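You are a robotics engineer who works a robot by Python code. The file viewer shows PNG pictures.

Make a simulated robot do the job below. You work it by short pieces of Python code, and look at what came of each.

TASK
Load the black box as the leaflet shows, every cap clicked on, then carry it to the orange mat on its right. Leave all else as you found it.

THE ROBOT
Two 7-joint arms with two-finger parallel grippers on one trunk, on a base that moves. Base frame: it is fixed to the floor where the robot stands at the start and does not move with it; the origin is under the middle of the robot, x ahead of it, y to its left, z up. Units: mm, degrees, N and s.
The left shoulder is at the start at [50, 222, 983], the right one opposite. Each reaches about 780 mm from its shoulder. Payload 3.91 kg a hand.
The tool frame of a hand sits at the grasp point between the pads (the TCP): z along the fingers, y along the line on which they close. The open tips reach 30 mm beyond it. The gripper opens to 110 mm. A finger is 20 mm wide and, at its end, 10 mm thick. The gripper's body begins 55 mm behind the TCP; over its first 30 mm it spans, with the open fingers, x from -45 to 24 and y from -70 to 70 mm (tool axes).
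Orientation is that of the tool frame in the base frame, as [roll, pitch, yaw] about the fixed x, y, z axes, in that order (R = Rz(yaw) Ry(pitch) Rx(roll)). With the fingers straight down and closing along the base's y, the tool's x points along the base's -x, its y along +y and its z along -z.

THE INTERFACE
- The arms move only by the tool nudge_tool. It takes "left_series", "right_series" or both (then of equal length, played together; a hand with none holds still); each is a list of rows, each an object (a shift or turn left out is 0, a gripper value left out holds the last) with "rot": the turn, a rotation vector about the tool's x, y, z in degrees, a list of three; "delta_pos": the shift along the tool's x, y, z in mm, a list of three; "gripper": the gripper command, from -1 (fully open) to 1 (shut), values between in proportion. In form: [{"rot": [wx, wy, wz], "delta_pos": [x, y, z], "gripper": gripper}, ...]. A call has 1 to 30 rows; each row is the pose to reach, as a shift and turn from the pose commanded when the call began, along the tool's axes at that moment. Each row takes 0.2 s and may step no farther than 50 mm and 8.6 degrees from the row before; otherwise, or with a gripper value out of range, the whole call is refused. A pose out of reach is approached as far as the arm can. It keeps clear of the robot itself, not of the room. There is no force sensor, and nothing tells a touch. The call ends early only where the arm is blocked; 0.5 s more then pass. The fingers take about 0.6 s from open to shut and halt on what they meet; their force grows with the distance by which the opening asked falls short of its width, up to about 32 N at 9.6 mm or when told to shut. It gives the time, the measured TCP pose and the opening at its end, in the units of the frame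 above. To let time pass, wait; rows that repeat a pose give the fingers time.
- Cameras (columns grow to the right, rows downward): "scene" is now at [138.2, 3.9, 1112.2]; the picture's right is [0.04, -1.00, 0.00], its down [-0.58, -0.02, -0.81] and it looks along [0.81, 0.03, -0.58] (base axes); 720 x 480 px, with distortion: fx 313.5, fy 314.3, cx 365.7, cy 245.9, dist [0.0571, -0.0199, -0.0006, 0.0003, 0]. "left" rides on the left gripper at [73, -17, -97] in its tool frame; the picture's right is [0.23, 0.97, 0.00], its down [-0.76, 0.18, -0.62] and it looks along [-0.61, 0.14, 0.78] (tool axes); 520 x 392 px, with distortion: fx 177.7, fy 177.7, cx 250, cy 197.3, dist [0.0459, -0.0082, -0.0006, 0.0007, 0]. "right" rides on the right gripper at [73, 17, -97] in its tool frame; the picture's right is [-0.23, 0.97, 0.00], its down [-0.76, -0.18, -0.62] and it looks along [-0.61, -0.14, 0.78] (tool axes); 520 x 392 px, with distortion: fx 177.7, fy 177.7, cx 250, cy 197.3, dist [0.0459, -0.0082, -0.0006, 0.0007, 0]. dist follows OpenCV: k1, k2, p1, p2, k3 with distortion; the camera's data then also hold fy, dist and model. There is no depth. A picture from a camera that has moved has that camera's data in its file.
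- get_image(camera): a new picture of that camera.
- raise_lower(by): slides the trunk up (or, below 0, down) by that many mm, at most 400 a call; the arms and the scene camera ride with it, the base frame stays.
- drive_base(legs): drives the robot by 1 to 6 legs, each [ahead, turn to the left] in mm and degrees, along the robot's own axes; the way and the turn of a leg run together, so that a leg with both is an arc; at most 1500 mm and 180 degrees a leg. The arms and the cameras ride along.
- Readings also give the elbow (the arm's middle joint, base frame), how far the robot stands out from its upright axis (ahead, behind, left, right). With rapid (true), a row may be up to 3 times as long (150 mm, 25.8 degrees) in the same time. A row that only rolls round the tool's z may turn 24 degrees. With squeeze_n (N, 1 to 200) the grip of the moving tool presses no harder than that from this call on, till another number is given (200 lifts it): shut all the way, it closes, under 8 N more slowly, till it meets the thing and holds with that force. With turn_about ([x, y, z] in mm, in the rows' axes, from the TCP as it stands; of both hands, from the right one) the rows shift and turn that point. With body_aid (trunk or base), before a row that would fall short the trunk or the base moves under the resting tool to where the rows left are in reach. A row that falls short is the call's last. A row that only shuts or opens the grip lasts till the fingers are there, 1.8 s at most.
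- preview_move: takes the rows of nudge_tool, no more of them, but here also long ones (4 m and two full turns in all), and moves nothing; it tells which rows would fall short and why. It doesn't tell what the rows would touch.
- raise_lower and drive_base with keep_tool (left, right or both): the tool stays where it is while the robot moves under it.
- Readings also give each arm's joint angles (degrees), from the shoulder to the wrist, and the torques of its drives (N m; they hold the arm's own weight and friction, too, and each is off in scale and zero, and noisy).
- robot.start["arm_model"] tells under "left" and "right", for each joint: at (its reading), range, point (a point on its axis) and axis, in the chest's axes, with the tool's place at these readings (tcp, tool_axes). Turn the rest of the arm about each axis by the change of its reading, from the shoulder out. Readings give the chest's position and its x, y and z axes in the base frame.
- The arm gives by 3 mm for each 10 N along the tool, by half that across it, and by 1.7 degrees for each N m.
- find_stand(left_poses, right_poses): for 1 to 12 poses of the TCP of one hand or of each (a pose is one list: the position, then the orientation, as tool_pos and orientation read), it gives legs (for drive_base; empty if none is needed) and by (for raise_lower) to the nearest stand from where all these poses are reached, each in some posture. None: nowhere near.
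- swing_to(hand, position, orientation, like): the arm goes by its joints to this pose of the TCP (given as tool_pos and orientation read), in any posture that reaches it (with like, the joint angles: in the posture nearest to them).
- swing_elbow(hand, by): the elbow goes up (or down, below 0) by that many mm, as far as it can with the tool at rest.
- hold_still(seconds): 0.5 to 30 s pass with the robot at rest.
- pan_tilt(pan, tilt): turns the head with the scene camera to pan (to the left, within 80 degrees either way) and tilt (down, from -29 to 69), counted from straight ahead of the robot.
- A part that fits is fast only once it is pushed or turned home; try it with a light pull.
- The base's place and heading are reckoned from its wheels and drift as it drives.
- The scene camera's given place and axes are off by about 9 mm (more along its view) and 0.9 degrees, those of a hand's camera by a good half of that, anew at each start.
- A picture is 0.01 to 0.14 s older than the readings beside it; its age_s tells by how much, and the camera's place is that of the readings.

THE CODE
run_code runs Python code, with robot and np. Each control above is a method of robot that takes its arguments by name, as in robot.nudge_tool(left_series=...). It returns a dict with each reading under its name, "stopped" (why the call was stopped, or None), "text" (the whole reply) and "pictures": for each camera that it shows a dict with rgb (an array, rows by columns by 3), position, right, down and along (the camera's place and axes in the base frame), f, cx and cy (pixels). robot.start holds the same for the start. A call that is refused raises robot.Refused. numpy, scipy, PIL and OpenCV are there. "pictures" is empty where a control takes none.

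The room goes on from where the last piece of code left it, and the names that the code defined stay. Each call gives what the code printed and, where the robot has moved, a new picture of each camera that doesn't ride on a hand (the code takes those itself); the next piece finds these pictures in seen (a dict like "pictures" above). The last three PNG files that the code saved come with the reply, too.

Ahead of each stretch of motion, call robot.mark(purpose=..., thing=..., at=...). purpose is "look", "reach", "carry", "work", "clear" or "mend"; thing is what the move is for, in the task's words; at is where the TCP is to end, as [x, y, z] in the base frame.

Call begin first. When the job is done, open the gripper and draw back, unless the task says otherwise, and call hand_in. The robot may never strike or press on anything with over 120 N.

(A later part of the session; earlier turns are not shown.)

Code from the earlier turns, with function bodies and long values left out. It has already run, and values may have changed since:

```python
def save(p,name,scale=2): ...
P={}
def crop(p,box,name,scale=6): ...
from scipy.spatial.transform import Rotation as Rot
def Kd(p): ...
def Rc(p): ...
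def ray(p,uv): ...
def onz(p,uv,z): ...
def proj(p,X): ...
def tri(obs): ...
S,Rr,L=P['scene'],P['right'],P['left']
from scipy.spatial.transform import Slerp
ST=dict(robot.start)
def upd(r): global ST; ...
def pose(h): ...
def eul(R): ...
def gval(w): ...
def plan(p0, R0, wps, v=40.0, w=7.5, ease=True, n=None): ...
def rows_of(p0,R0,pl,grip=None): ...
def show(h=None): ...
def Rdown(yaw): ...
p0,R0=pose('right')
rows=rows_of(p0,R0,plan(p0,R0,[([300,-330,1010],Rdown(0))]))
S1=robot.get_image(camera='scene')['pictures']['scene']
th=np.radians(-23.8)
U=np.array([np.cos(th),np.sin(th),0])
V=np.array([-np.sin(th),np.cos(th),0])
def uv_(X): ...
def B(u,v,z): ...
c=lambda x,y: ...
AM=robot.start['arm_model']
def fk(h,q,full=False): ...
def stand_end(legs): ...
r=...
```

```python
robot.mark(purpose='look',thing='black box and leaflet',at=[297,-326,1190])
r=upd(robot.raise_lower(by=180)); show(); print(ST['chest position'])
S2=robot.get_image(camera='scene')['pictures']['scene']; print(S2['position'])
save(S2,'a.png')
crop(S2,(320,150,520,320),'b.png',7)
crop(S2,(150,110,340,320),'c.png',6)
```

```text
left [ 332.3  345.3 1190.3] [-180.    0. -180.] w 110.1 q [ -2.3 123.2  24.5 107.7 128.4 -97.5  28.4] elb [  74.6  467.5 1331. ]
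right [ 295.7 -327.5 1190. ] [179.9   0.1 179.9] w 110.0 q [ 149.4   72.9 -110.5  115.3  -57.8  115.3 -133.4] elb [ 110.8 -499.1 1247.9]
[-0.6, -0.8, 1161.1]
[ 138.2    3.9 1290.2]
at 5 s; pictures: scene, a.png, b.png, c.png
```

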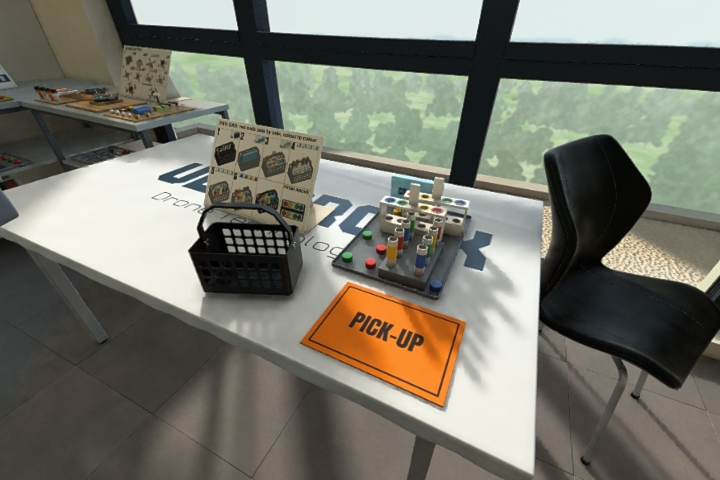

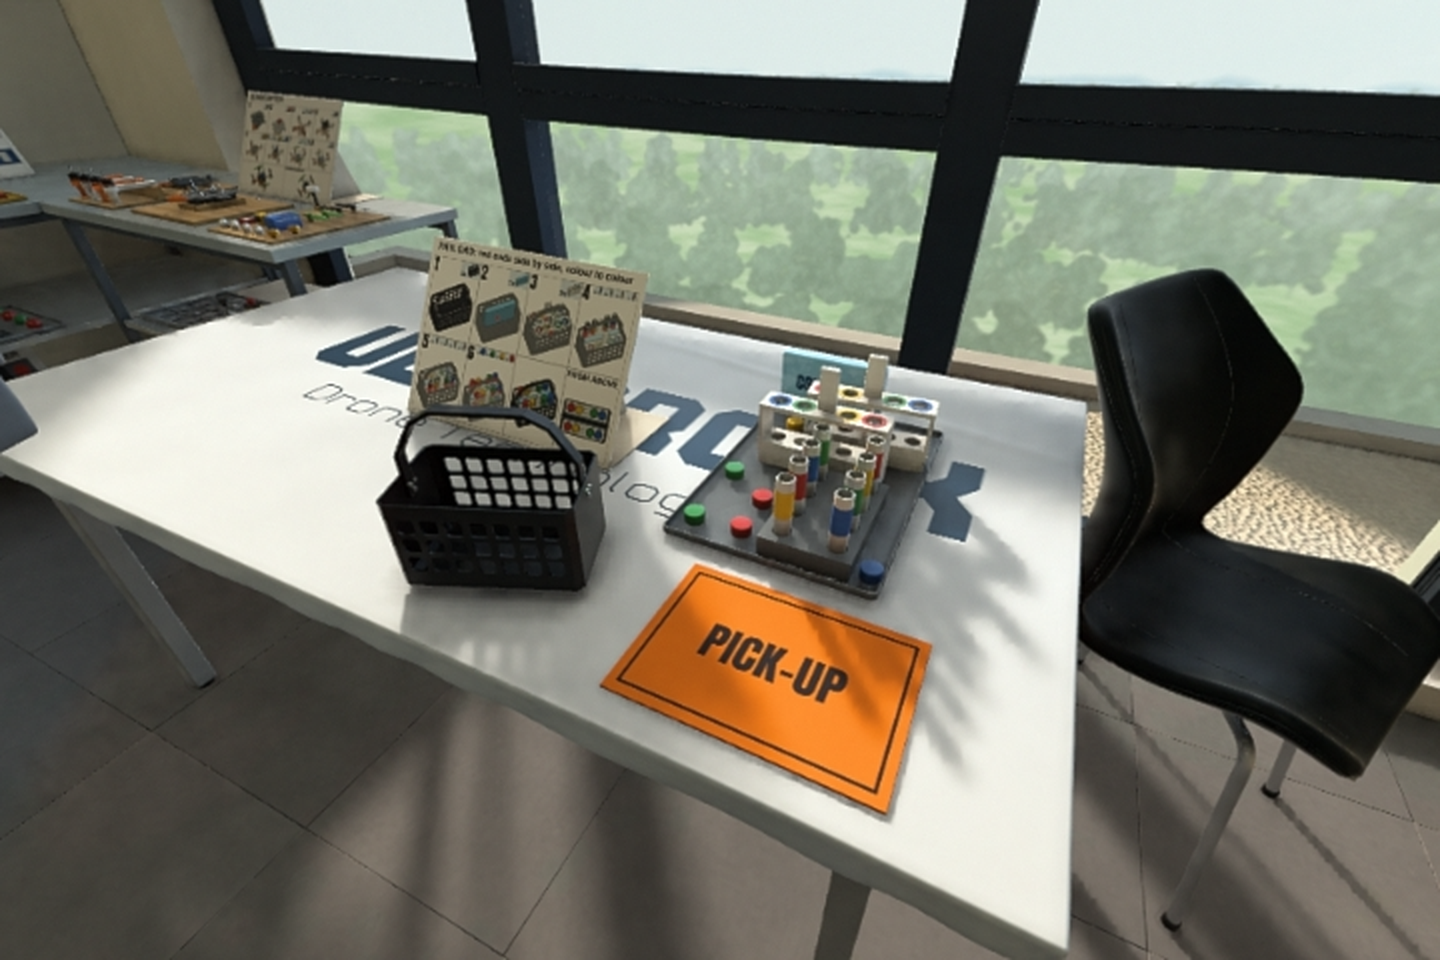

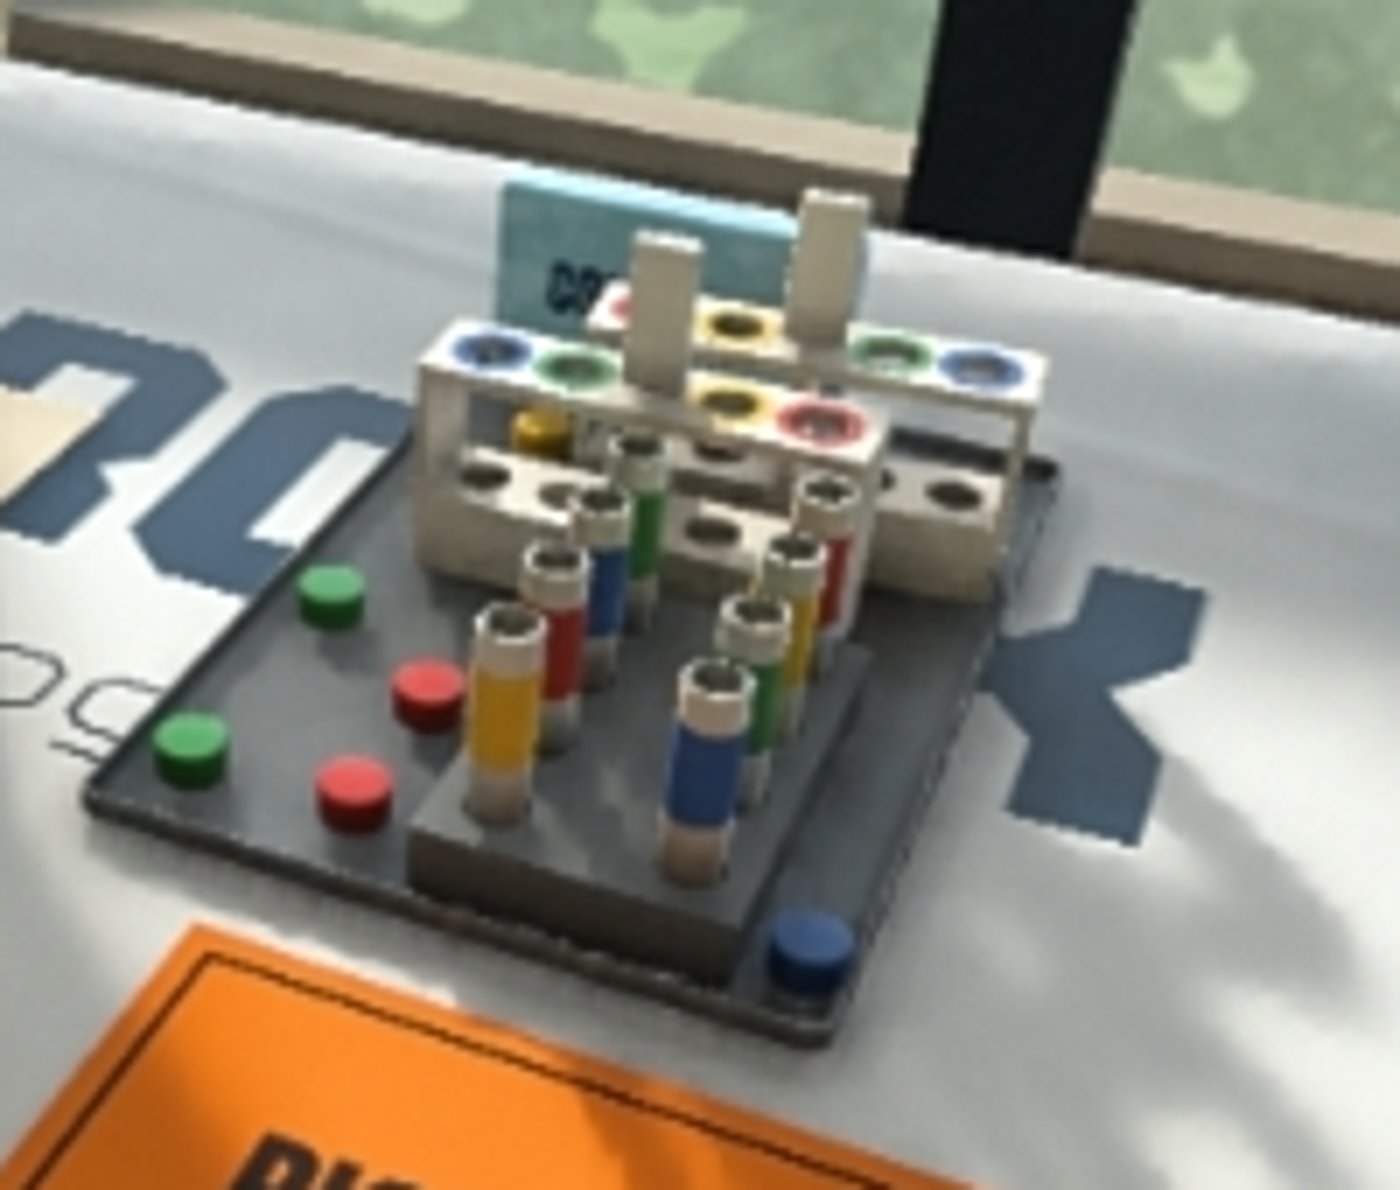

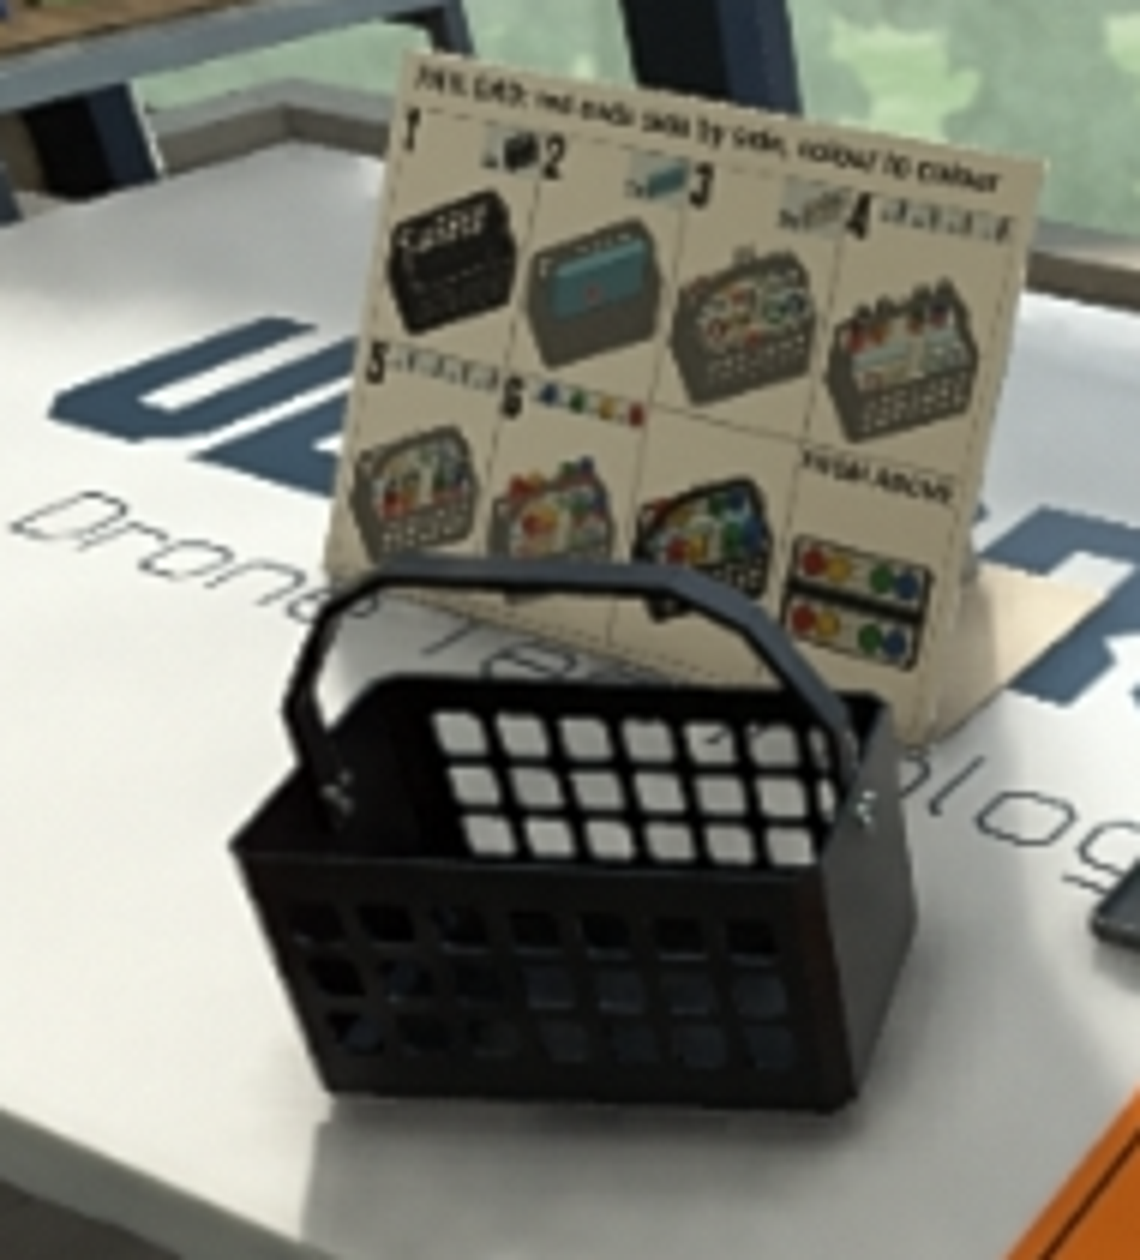

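```python
def cc(ox,oy,s): return lambda x,y:(ox+x/s-.5,oy+y/s-.5)
a=cc(290,90,6);b=cc(320,150,7)
for n,(p,q) in dict(packTL=((636,190),(503,186)),post1=((802,168),(668,238)),post2=((960,145),(836,197)),r1blue=((627,301),(492,351)),r1red=((947,350),(820,423)),r2blue=((1100,316),(980,368)),r2yel=((860,287),(738,325)),tY=((652,475),(511,622)),tB=((860,516),(717,678)),tG=((776,360),(640,443)),tR=((958,388),(828,490)),capG=((335,645),(191,735)),capB=((945,795),(810,935)),matFL=((338,797),(197,924))).items():
    X,e=tri([(S1,a(*p)),(S2,b(*q))]);print(n,uv_(X),round(e[0],1))
a=cc(150,45,7);b=cc(150,110,6)
for n,(p,q) in dict(rimNL=((57,900),(232,845)),rimNR=((850,943),(808,871)),botNL=((215,1288),(330,1092)),hTL=((280,503),(378,562)),hTR=((660,523),(680,572)),rivR=((940,905),(866,808)),rivL=((226,875),(338,793)),rimFR=((982,785),(890,700)),leafTL=((360,76),(408,52)),leafTR=((1190,155),(1050,160))).items():
    X,e=tri([(S,a(*p)),(S2,b(*q))]);print(n,uv_(X),X,round(e[0],1))
```

```text
packTL [1073.3  423.9  861. ] 1.9
post1 [937.5 298.5 913.5] 1.8
post2 [1011.3  249.7  911.5] 1.2
r1blue [921.8 366.9 854.6] 1.5
r1red [926.4 224.2 851.6] 1.4
r2blue [1008.8  177.2  848.3] 1.6
r2yel [999.5 282.2 850.4] 0.7
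tY [724.4 278.2 860.6] 1.5
tB [727.1 204.1 858. ] 1.6
tG [871.7 281.8 855.9] 2.0
tR [864.9 204.9 857.8] 1.1
capG [731.2 413.4 762.1] 1.3
capB [725.5 159.4 761.1] 1.3
matFL [647.9 366.  747.5] 0.9
rimNL [462.5 659.5 874.7] [689.3 416.8 874.7] 1.2
rimNR [548.2 467.4 868. ] [690.1 206.4 868. ] 1.1
botNL [458.6 654.1 756.4] [683.5 413.4 756.4] 1.3
hTL [538.8 631.4 962.2] [747.8 360.3 962.2] 4.5
hTR [581.7 535.7 959.8] [748.4 255.4 959.8] 0.1
rivR [607.1 486.7 853.4] [751.9 200.3 853.4] 1.6
rivL [517.9 673.7 859.4] [745.7 407.4 859.4] 2.2
rimFR [658.9 509.  869.3] [808.3 199.8 869.3] 2.6
leafTL [ 918.9 1004.6 1014.7] [1246.1  548.3 1014.7] 0.8
leafTR [ 935.4  592.9 1007.8] [1095.1  165.  1007.8] 0.6
at 5 s; pictures: none, as the robot has not moved
```

```python
from scipy.optimize import least_squares, minimize
def path_pts(legs,n=12):
    x,y,hd=ST['robot x, y, heading']; hd=np.radians(hd); out=[]
    for a,t in legs:
        a=a/n;t=np.radians(t)/n
        for i in range(n):
            x+=a*np.cos(hd+t/2)*np.sinc(t/2/np.pi);y+=a*np.sin(hd+t/2)*np.sinc(t/2/np.pi);hd+=t; out.append([*uv_(np.array([x,y,0]))[:2],np.degrees(hd)+23.8])
    return np.array(out)
def legs3(u,v,hd,a1=120,a3=120):
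    def f(z):
        e=path_pts([[a1,z[0]],[z[1],0],[a3,z[2]]])[-1]; return e-[u,v,hd]
    s=least_squares(f,[40,300,-30]); z=s.x; print('res',s.cost)
    return [[float(a1),float(z[0])],[float(z[1]),0.],[float(a3),float(z[2])]]
legs=legs3(175,490,35); print(legs); print(path_pts(legs)[::4])
robot.mark(purpose='reach',thing='black box and parts tray',at=[730,150,1190])
r=upd(robot.drive_base(legs=legs)); print(r['text'])
r=upd(robot.pan_tilt(pan=-38,tilt=48))
S3=robot.get_image(camera='scene')['pictures']['scene']; print(S3['position'],uv_(S3['position']))
save(S3,'a.png')
for c_ in('left','right'):
    P[c_+'3']=robot.get_image(camera=c_)['pictures'][c_]
save(P['right3'],'b.png')
```

```text
res 2.1103606936472508e-26
[[120.0, 57.90363037690949], [306.2861433880275, 0.0], [120.0, -46.70363037690949]]
[[  9.    0.5  28.6]
 [ 40.2  25.1  47.9]
 [ 61.6  58.7  67.2]
 [ 73.3 112.8  81.7]
 [ 88.  213.9  81.7]
 [102.7 314.9  81.7]
 [115.5 400.5  77.8]
 [129.2 438.   62.2]
 [152.3 470.4  46.7]]
STOPPED: stopped in leg 3: the robot was blocked (the scanner: something stands in the base's way); the commanded pose is now the measured one
time: 15.4
left_tool_pos: [488.8, 811.2, 1190.4]
left_orientation: [179.9, 0.0, -155.8]
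left_width: 110.1
left_joint angles: [-2.2, 123.2, 24.6, 107.6, 128.5, -97.5, 28.3]
left_joint torques: [7.24, 7.87, 6.9, -4.2, 0.01, 0.1, 0.01]
left_elbow: [204.4, 820.0, 1329.9]
right_tool_pos: [732.4, 185.2, 1190.8]
right_orientation: [179.9, 0.0, -155.8]
right_width: 110.0
right_joint angles: [149.2, 72.8, -110.3, 115.2, -57.7, 115.3, -133.3]
right_joint torques: [5.03, -7.87, 4.04, -1.39, 0.0, -0.04, -0.05]
right_elbow: [632.4, -48.1, 1250.7]
trunk travel left (down, up): [-403.0, 79.0]
robot x, y, heading: [325.0, 358.9, 24.4]
stands out: [378.0, 293.0, 540.0, 567.0]
chest position: [327.9, 359.7, 1160.9]
chest axes: [[0.9122, 0.4098, 0.0], [-0.4098, 0.9122, 0.0], [0.0, 0.0, 1.0]]
head pan, tilt: [2.3, 35.5]
stopped in leg 3: the robot was blocked (the scanner: something stands in the base's way); the commanded pose is now the measured one
[ 448.6  356.2 1269.9] [ 266.7  506.9 1269.9]
at 17 s; pictures: scene, a.png, b.png
```

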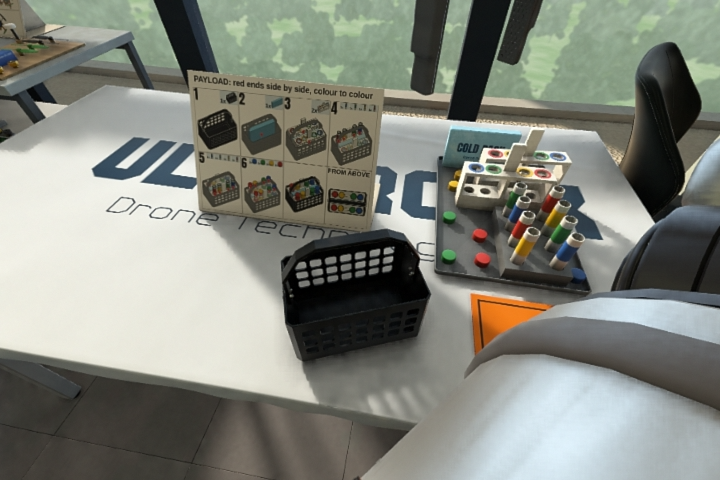

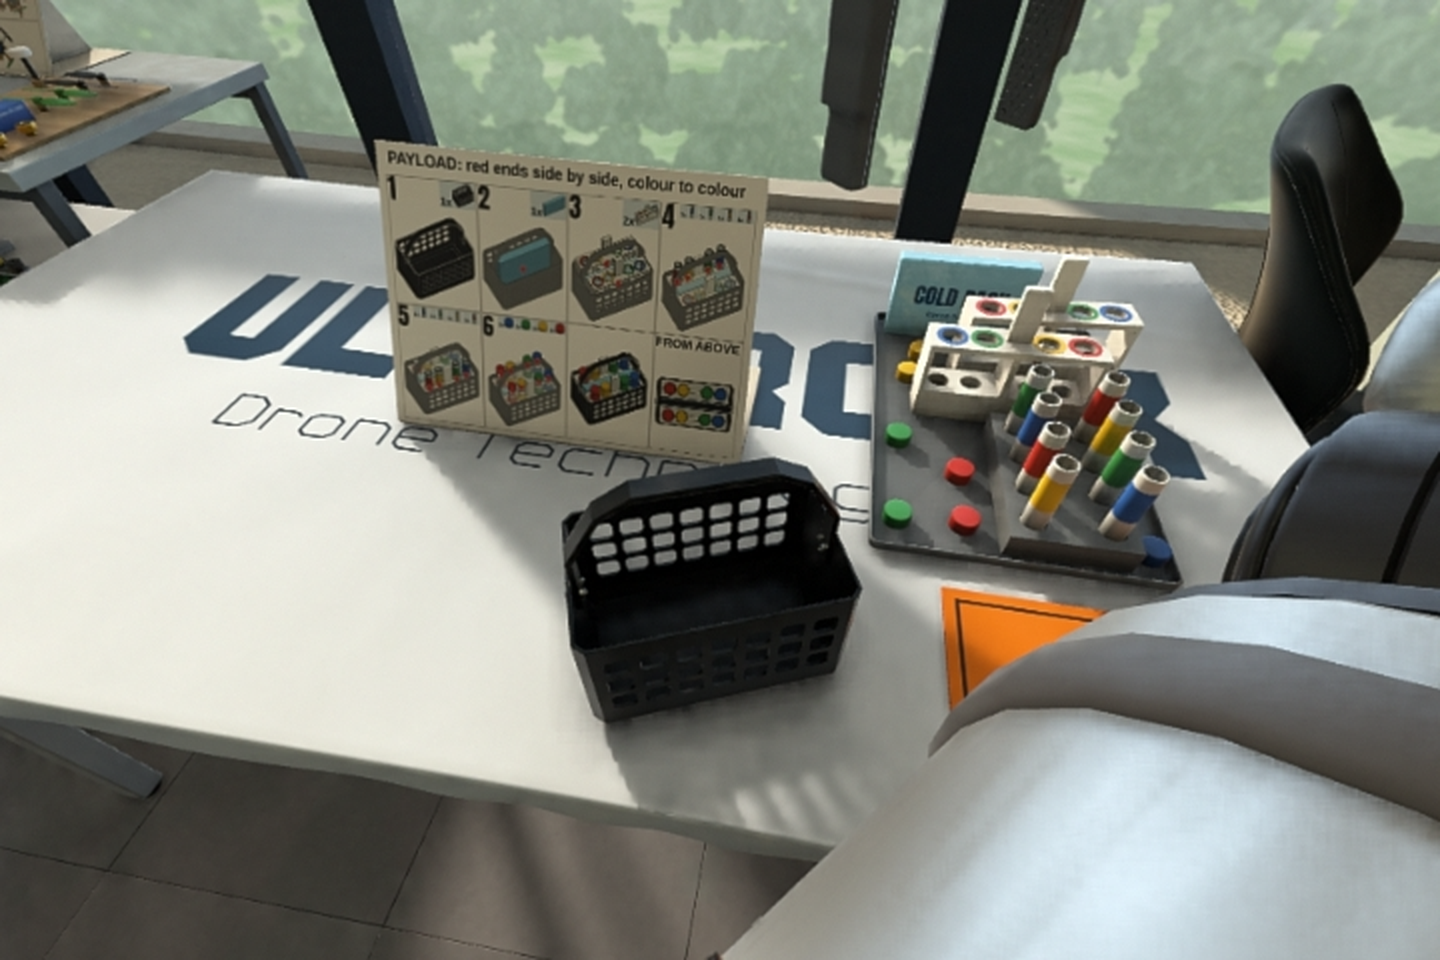

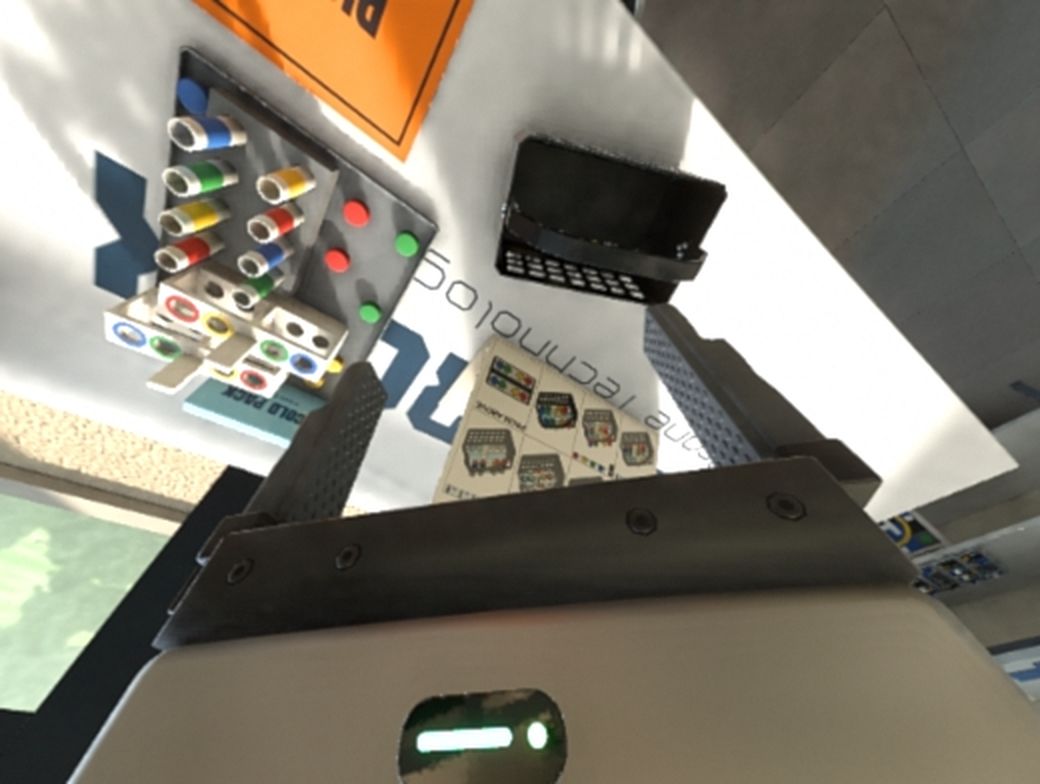

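```python
def multi(cam,n=6):
    ps=[robot.get_image(camera=cam)['pictures'][cam] for i in range(n)]
    p=dict(ps[-1]); p['rgbf']=np.mean([q['rgb'].astype(np.float32) for q in ps],0); p['rgb']=np.clip(p['rgbf']+.5,0,255).astype(np.uint8); 
    p['noise']=float(np.std(ps[0]['rgb'].astype(float)-ps[-1]['rgb'])); p['ST']=dict(ST); return p
S3=multi('scene'); print(S3['noise'])
crop(S3,(185,65,390,235),'a.png',7.5)
def gam(p,g=0.5,gain=1.):
    f=p['rgbf'] if 'rgbf' in p else p['rgb'].astype(np.float32)
    return (np.clip(f*gain/255,0,1)**g*255).astype(np.uint8)
crop(gam(S3,0.5,2),(270,220,440,370),'b.png',8)
R3=multi('right'); crop(gam(R3,0.5,2),(235,55,375,165),'c.png',9)
```

```text
1.1046334983997925
at 17 s; pictures: a.png, b.png, c.png
```

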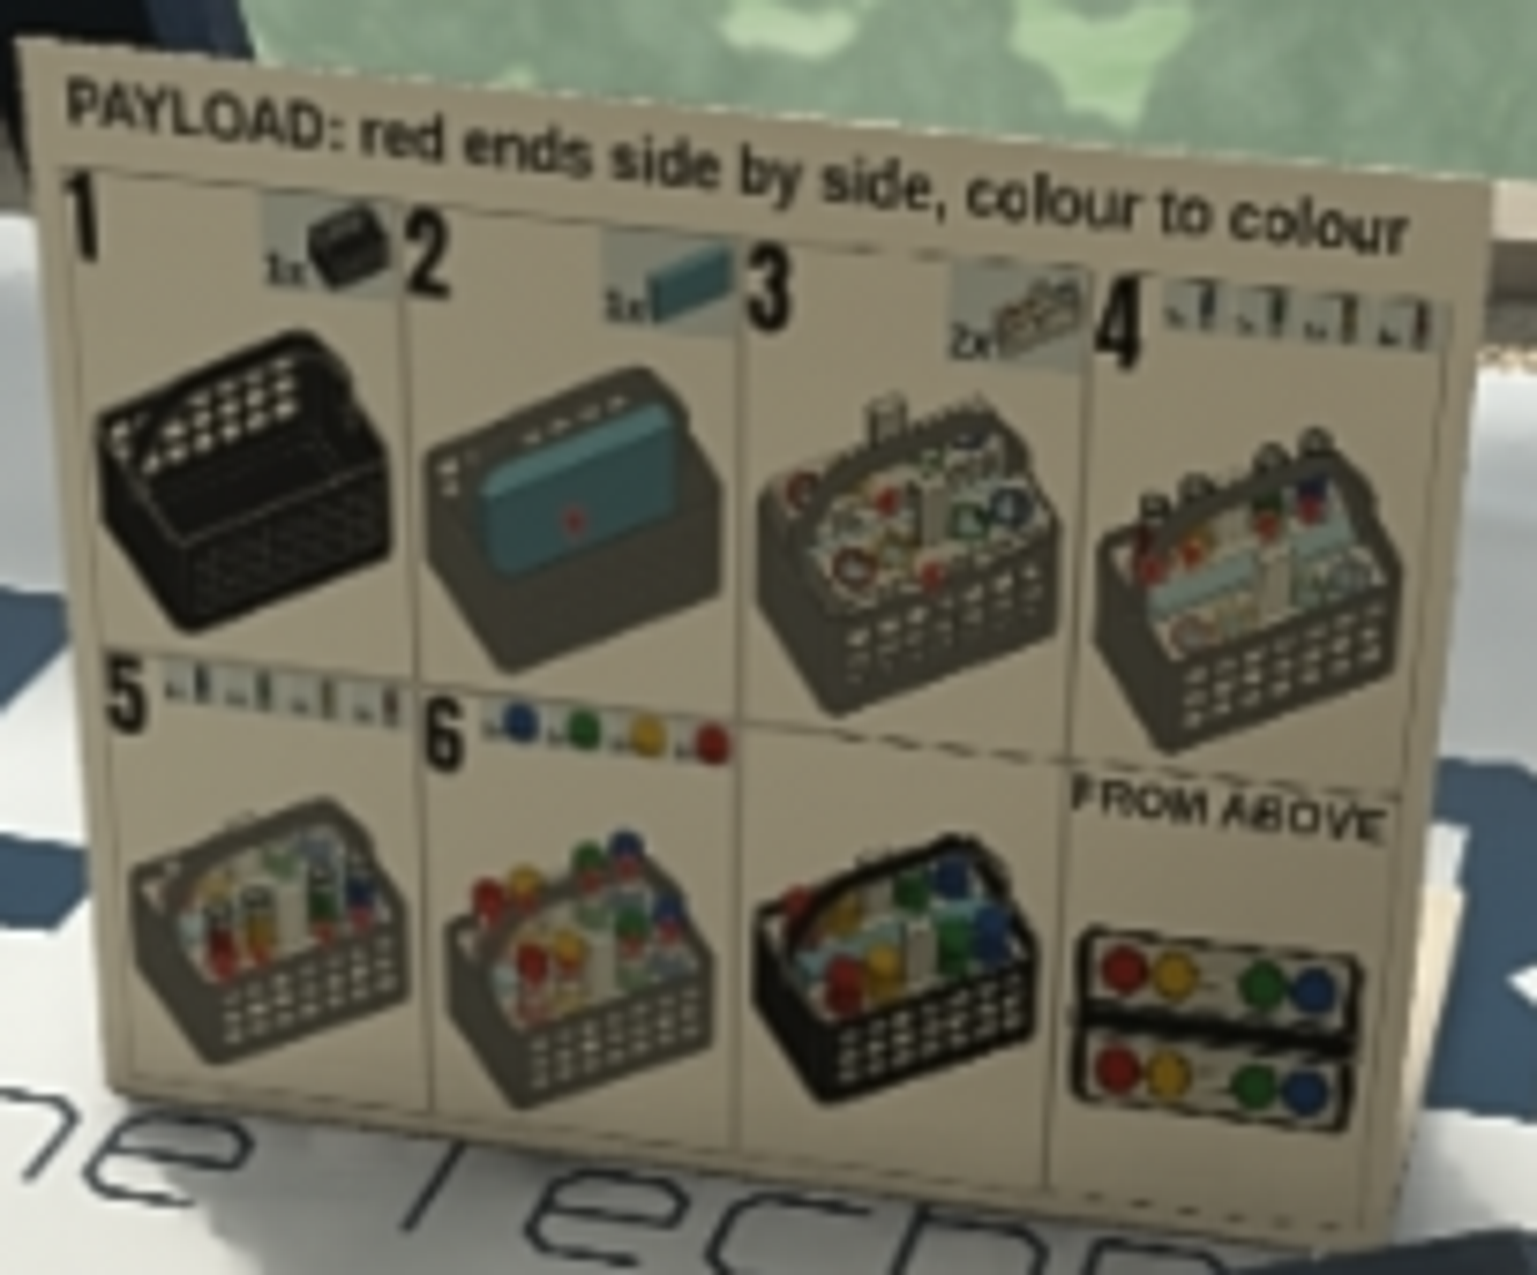

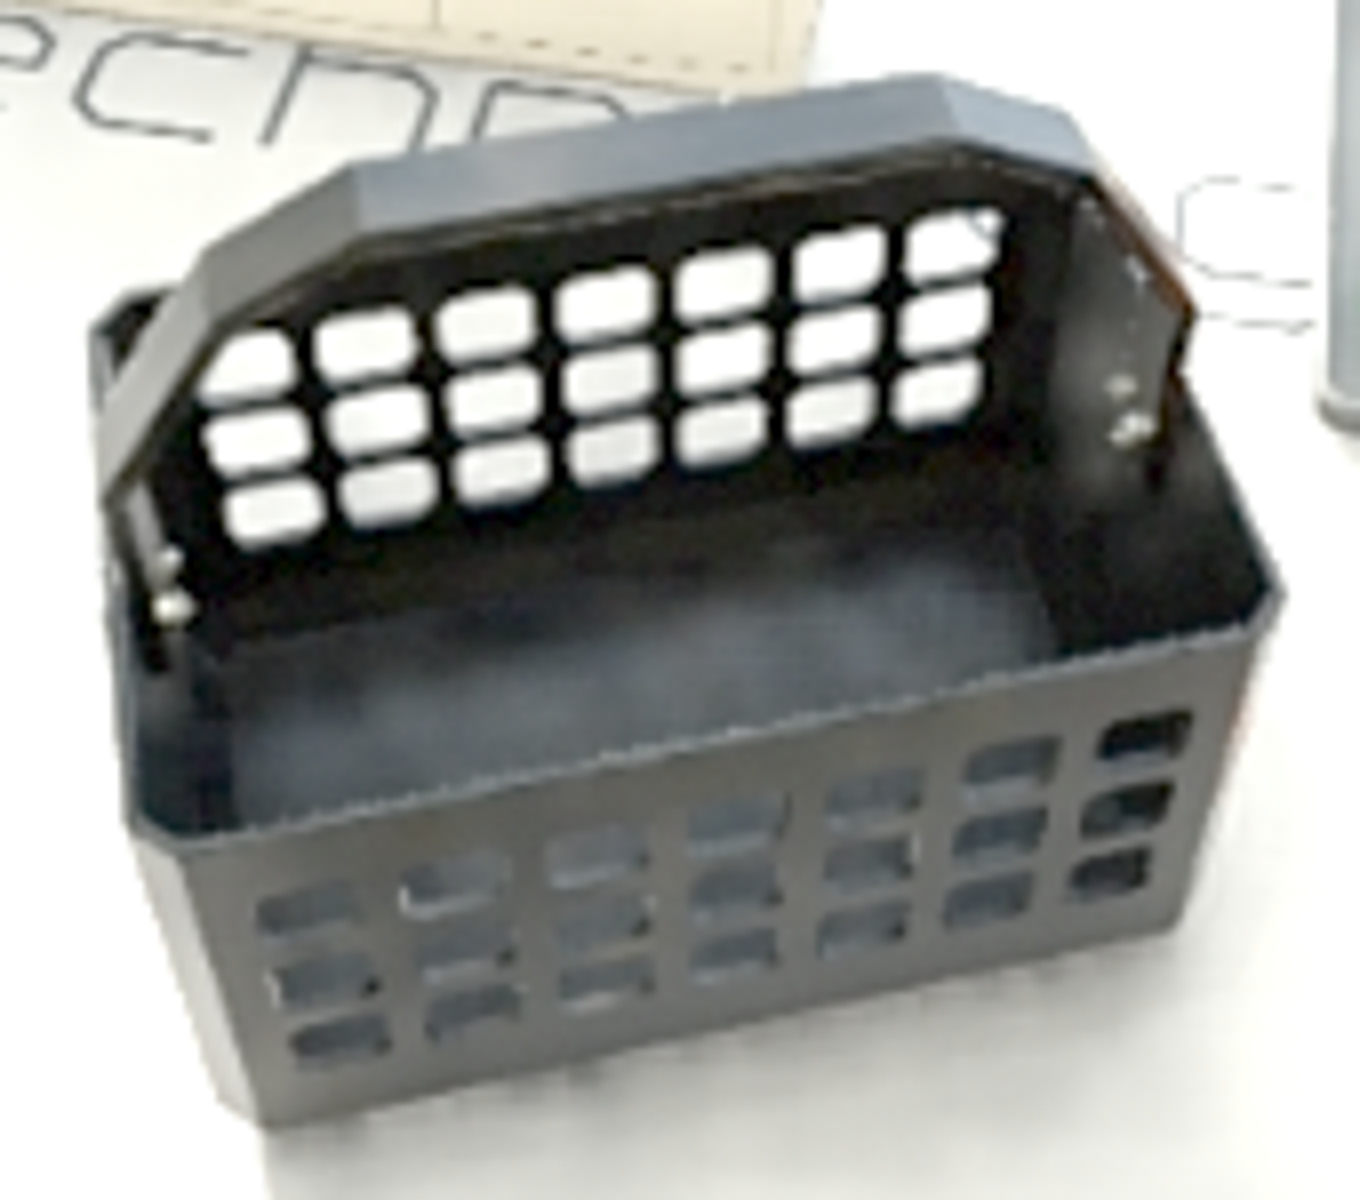

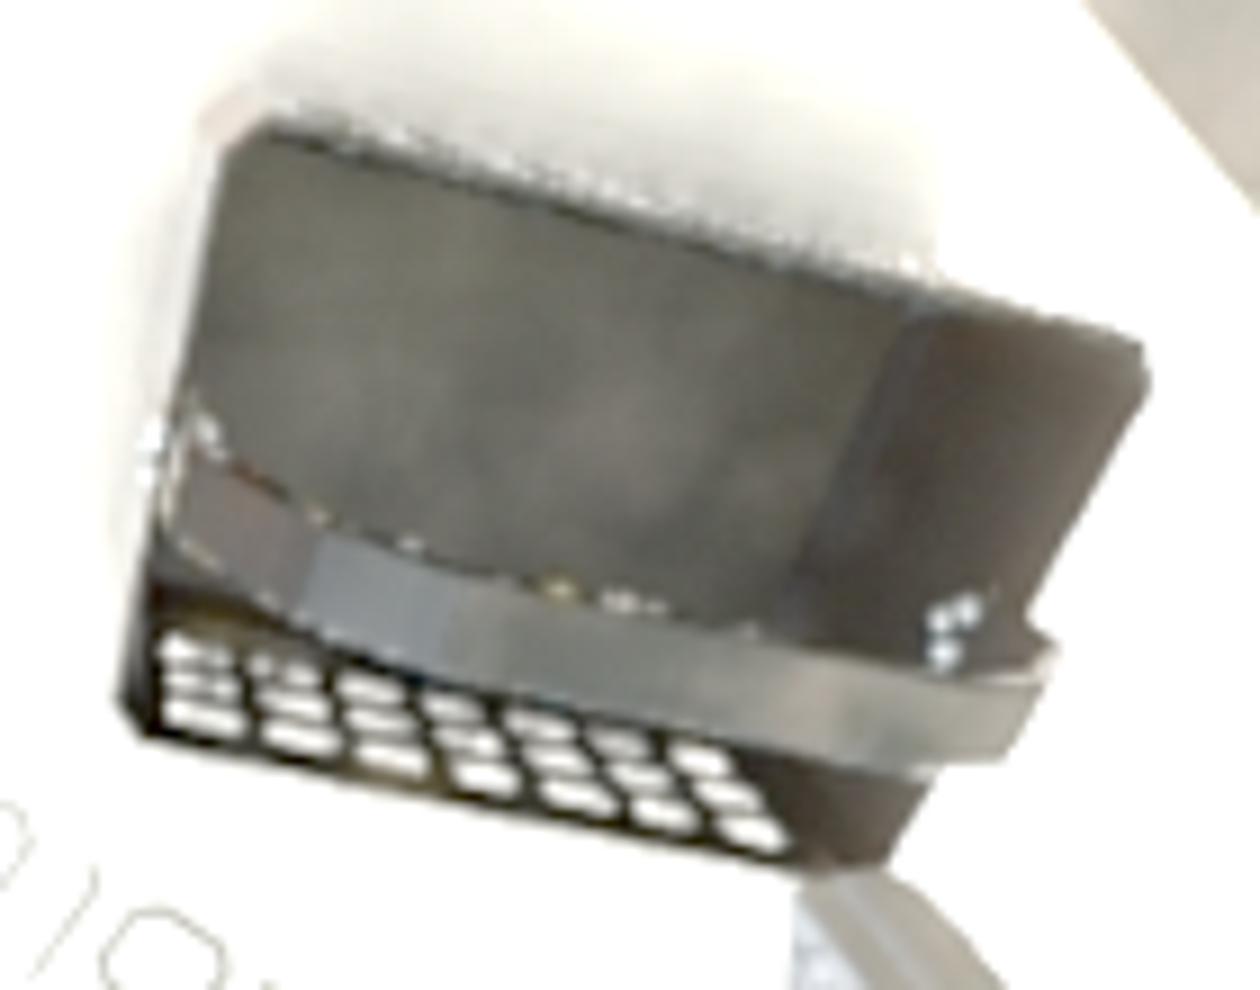

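```python
crop(S3,(425,115,600,300),'a.png',7)
crop(R3,(45,15,225,235),'b.png',6)
print(R3['position'],R3['right'],R3['down'],R3['along'])
```

```text
[ 659.4  171.9 1289.5] [-0.2  1.   0. ] [0.8 0.1 0.6] [ 0.6  0.1 -0.8]
at 17 s; pictures: a.png, b.png
```

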